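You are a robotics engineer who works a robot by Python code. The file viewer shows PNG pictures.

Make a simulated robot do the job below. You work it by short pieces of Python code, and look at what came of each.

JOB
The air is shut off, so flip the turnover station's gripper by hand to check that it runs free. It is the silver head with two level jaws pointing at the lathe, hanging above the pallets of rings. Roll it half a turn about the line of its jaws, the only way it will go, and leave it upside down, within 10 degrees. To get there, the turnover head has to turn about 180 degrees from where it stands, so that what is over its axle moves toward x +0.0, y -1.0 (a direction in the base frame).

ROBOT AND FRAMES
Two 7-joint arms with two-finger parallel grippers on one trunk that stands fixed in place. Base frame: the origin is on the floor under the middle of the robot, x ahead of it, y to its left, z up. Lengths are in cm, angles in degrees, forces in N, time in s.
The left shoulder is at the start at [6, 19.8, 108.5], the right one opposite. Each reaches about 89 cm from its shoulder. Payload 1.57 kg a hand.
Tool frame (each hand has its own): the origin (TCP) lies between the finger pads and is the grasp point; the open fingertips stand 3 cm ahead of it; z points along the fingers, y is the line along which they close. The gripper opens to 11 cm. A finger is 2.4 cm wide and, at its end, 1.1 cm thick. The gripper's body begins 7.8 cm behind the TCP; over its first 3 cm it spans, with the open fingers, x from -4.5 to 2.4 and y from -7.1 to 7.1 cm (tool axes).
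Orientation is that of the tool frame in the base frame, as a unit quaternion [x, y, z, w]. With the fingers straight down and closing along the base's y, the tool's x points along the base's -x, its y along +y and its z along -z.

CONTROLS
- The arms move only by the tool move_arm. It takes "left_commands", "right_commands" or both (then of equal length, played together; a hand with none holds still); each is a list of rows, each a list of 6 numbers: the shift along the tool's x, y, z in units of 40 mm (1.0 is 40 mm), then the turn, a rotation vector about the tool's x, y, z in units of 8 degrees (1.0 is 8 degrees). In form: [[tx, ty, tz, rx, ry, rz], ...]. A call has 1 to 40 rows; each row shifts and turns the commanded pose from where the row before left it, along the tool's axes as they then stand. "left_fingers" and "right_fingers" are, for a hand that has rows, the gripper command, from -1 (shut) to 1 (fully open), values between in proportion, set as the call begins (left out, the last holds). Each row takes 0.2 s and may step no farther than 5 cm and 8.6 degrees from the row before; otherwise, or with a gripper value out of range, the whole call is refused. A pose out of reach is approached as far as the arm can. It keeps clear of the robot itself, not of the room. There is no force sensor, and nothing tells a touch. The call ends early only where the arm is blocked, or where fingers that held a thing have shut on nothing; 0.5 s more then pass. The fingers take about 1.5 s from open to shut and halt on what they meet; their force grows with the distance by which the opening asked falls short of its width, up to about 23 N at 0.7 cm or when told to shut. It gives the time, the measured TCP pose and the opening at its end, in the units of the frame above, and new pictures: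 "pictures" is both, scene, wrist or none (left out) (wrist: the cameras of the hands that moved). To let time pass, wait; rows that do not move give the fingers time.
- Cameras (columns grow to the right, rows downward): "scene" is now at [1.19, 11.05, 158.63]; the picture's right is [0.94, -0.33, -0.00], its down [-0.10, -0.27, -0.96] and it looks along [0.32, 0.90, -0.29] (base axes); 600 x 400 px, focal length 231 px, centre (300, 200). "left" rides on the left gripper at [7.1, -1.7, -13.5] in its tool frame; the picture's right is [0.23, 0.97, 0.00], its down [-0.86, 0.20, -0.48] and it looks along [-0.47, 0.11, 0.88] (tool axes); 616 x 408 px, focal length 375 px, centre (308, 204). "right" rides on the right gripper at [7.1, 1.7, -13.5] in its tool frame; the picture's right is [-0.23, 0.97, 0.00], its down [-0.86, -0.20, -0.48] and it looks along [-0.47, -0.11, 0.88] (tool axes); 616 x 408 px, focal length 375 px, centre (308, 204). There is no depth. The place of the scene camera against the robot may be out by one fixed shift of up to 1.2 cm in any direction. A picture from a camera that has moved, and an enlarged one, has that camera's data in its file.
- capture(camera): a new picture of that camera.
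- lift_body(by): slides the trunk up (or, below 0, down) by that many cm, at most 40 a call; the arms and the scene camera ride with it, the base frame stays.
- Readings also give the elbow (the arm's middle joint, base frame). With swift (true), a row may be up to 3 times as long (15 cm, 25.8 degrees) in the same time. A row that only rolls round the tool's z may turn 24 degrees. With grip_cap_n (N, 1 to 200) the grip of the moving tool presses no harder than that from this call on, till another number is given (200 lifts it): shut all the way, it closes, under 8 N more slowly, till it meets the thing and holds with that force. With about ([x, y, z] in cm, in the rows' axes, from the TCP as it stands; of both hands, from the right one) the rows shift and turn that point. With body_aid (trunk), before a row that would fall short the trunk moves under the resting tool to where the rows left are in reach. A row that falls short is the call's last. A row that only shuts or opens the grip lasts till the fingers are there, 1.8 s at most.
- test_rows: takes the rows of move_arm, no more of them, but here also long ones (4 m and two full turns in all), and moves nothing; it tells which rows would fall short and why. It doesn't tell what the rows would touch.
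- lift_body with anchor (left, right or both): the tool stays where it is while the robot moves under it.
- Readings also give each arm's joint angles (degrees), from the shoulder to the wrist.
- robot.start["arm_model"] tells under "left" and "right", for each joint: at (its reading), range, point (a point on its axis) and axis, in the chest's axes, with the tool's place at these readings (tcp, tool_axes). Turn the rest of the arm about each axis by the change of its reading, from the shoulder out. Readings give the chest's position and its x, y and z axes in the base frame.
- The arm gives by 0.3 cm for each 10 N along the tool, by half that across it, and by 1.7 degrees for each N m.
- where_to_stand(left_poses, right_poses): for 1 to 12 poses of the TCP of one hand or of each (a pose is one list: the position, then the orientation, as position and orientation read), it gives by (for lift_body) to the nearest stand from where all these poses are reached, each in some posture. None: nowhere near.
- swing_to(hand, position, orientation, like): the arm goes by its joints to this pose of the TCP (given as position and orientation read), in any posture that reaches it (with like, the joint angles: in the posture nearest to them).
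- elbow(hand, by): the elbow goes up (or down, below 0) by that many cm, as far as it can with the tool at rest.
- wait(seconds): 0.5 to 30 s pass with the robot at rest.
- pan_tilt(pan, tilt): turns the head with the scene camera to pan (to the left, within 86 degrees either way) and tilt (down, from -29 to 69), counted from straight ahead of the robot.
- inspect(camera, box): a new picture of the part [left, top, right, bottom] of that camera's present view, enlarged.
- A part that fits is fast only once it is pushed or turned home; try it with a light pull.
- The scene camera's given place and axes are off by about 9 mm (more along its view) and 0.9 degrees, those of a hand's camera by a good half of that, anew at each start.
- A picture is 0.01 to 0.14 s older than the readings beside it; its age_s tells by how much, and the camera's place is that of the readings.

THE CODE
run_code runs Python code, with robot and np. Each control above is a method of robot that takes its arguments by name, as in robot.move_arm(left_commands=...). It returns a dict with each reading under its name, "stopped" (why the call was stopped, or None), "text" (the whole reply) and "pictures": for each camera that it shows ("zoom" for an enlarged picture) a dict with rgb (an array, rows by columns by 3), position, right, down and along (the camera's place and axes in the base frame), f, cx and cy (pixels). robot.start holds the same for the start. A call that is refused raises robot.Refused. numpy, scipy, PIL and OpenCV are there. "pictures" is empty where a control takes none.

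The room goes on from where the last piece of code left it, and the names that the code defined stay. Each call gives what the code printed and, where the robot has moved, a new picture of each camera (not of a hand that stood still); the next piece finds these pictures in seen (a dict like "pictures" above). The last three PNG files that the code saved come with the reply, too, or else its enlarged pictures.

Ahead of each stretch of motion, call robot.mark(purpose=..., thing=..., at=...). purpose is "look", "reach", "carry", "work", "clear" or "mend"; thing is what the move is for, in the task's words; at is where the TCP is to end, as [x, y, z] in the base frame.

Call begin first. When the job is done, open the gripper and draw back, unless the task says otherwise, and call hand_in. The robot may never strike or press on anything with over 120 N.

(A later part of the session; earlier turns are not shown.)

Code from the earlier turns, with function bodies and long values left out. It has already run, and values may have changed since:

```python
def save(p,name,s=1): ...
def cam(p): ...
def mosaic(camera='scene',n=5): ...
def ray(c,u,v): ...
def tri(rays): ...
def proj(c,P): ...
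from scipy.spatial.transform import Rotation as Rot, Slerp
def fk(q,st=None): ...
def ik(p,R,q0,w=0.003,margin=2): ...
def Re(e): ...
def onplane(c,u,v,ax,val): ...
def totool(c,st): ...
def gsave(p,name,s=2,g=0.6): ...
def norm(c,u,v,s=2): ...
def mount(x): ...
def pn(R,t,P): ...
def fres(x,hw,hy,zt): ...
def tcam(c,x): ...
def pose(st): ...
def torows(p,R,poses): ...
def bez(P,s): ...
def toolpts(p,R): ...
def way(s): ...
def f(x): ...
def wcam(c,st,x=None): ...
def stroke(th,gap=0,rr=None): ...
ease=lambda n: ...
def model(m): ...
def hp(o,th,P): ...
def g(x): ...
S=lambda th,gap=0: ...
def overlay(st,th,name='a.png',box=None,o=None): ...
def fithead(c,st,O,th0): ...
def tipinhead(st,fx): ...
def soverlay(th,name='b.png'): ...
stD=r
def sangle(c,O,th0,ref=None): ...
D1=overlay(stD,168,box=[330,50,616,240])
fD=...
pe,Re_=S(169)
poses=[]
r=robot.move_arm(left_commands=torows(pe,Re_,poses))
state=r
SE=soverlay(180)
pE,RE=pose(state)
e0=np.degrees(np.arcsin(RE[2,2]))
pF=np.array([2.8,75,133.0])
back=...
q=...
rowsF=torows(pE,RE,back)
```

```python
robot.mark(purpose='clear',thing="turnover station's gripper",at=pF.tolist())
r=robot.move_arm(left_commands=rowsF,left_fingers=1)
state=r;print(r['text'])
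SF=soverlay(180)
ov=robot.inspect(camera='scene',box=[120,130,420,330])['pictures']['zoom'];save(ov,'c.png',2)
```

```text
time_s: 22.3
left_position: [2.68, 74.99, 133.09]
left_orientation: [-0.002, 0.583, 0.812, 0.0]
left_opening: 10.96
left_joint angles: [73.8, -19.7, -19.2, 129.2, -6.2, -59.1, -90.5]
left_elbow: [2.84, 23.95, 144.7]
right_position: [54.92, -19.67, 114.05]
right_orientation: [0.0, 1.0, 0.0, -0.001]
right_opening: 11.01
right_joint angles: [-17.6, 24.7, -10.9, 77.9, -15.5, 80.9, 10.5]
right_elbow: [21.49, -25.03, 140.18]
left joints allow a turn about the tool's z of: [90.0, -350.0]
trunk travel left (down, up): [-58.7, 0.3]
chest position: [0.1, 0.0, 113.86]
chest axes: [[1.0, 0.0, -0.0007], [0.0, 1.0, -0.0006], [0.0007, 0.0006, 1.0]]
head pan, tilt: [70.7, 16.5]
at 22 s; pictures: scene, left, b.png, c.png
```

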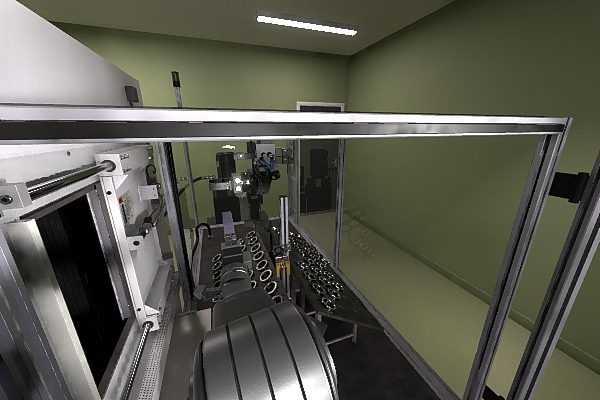

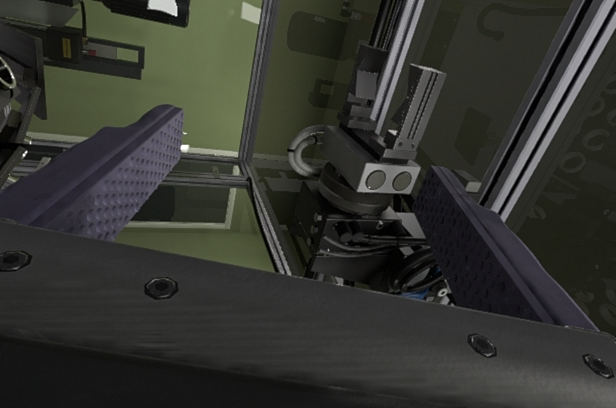

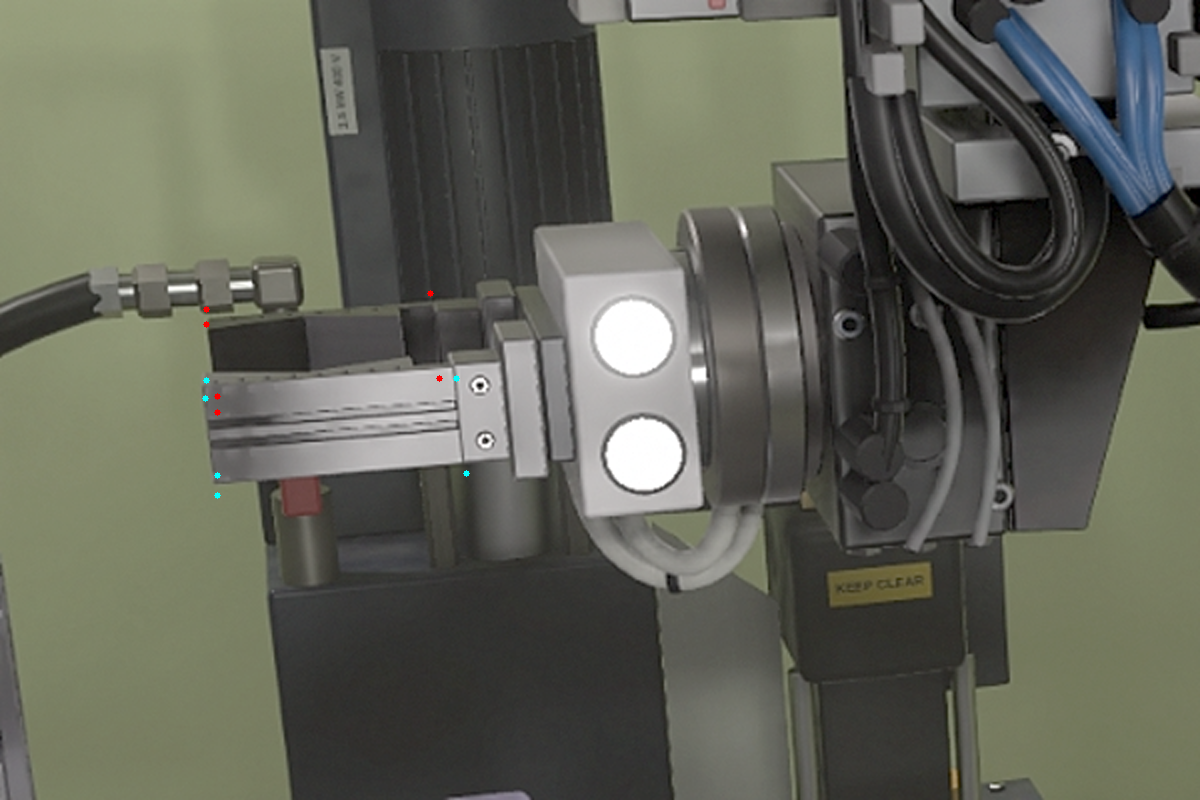

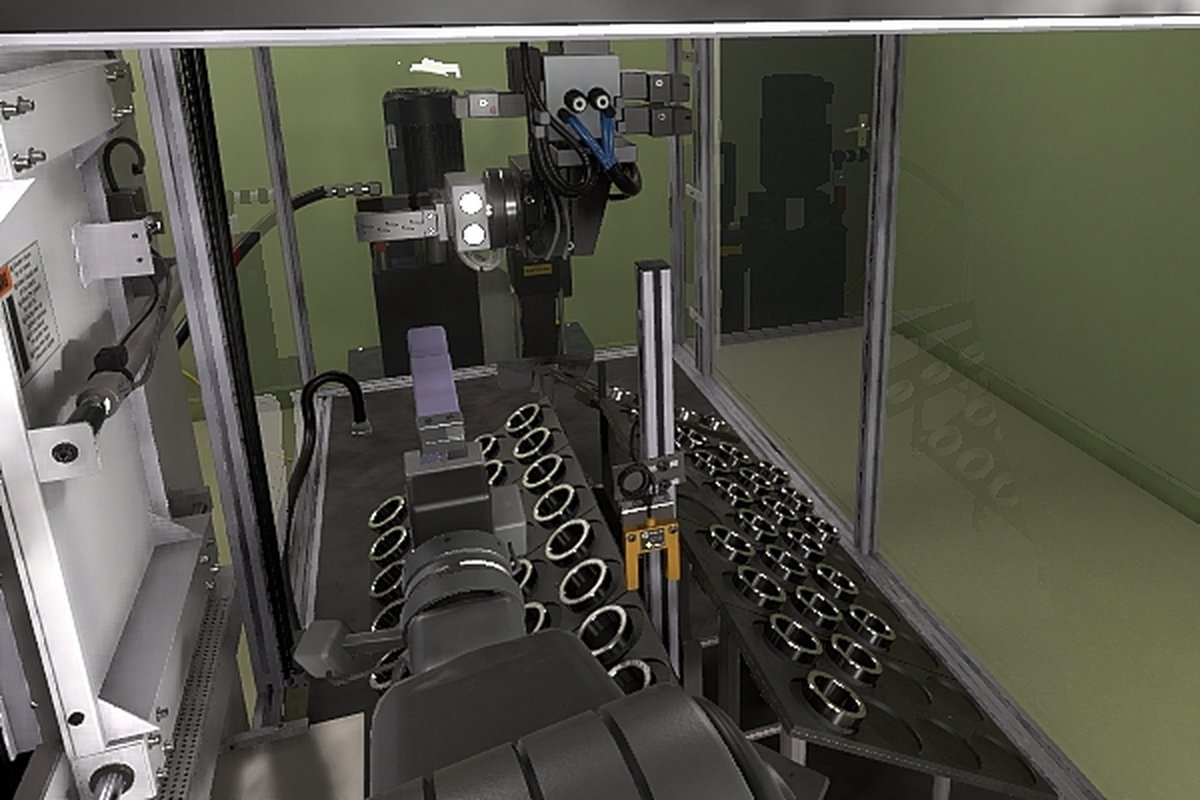

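```python
sangle(SF,[('f_o_b',203,388),('f_o_t',213,484),('f_r_b',453,367),('f_r_t',463,463),('n_o_b',206,313)],177,(848,324))
```

```text
angle [177.62] [ 1.1 -0.3  3.2  1.6  2.   0.6  2.   0.5  1.2  3.5] off [0.59 1.18]
at 22 s; pictures: none, as the robot has not moved
```

Request:
hand_in()

```text
Handed in.
```

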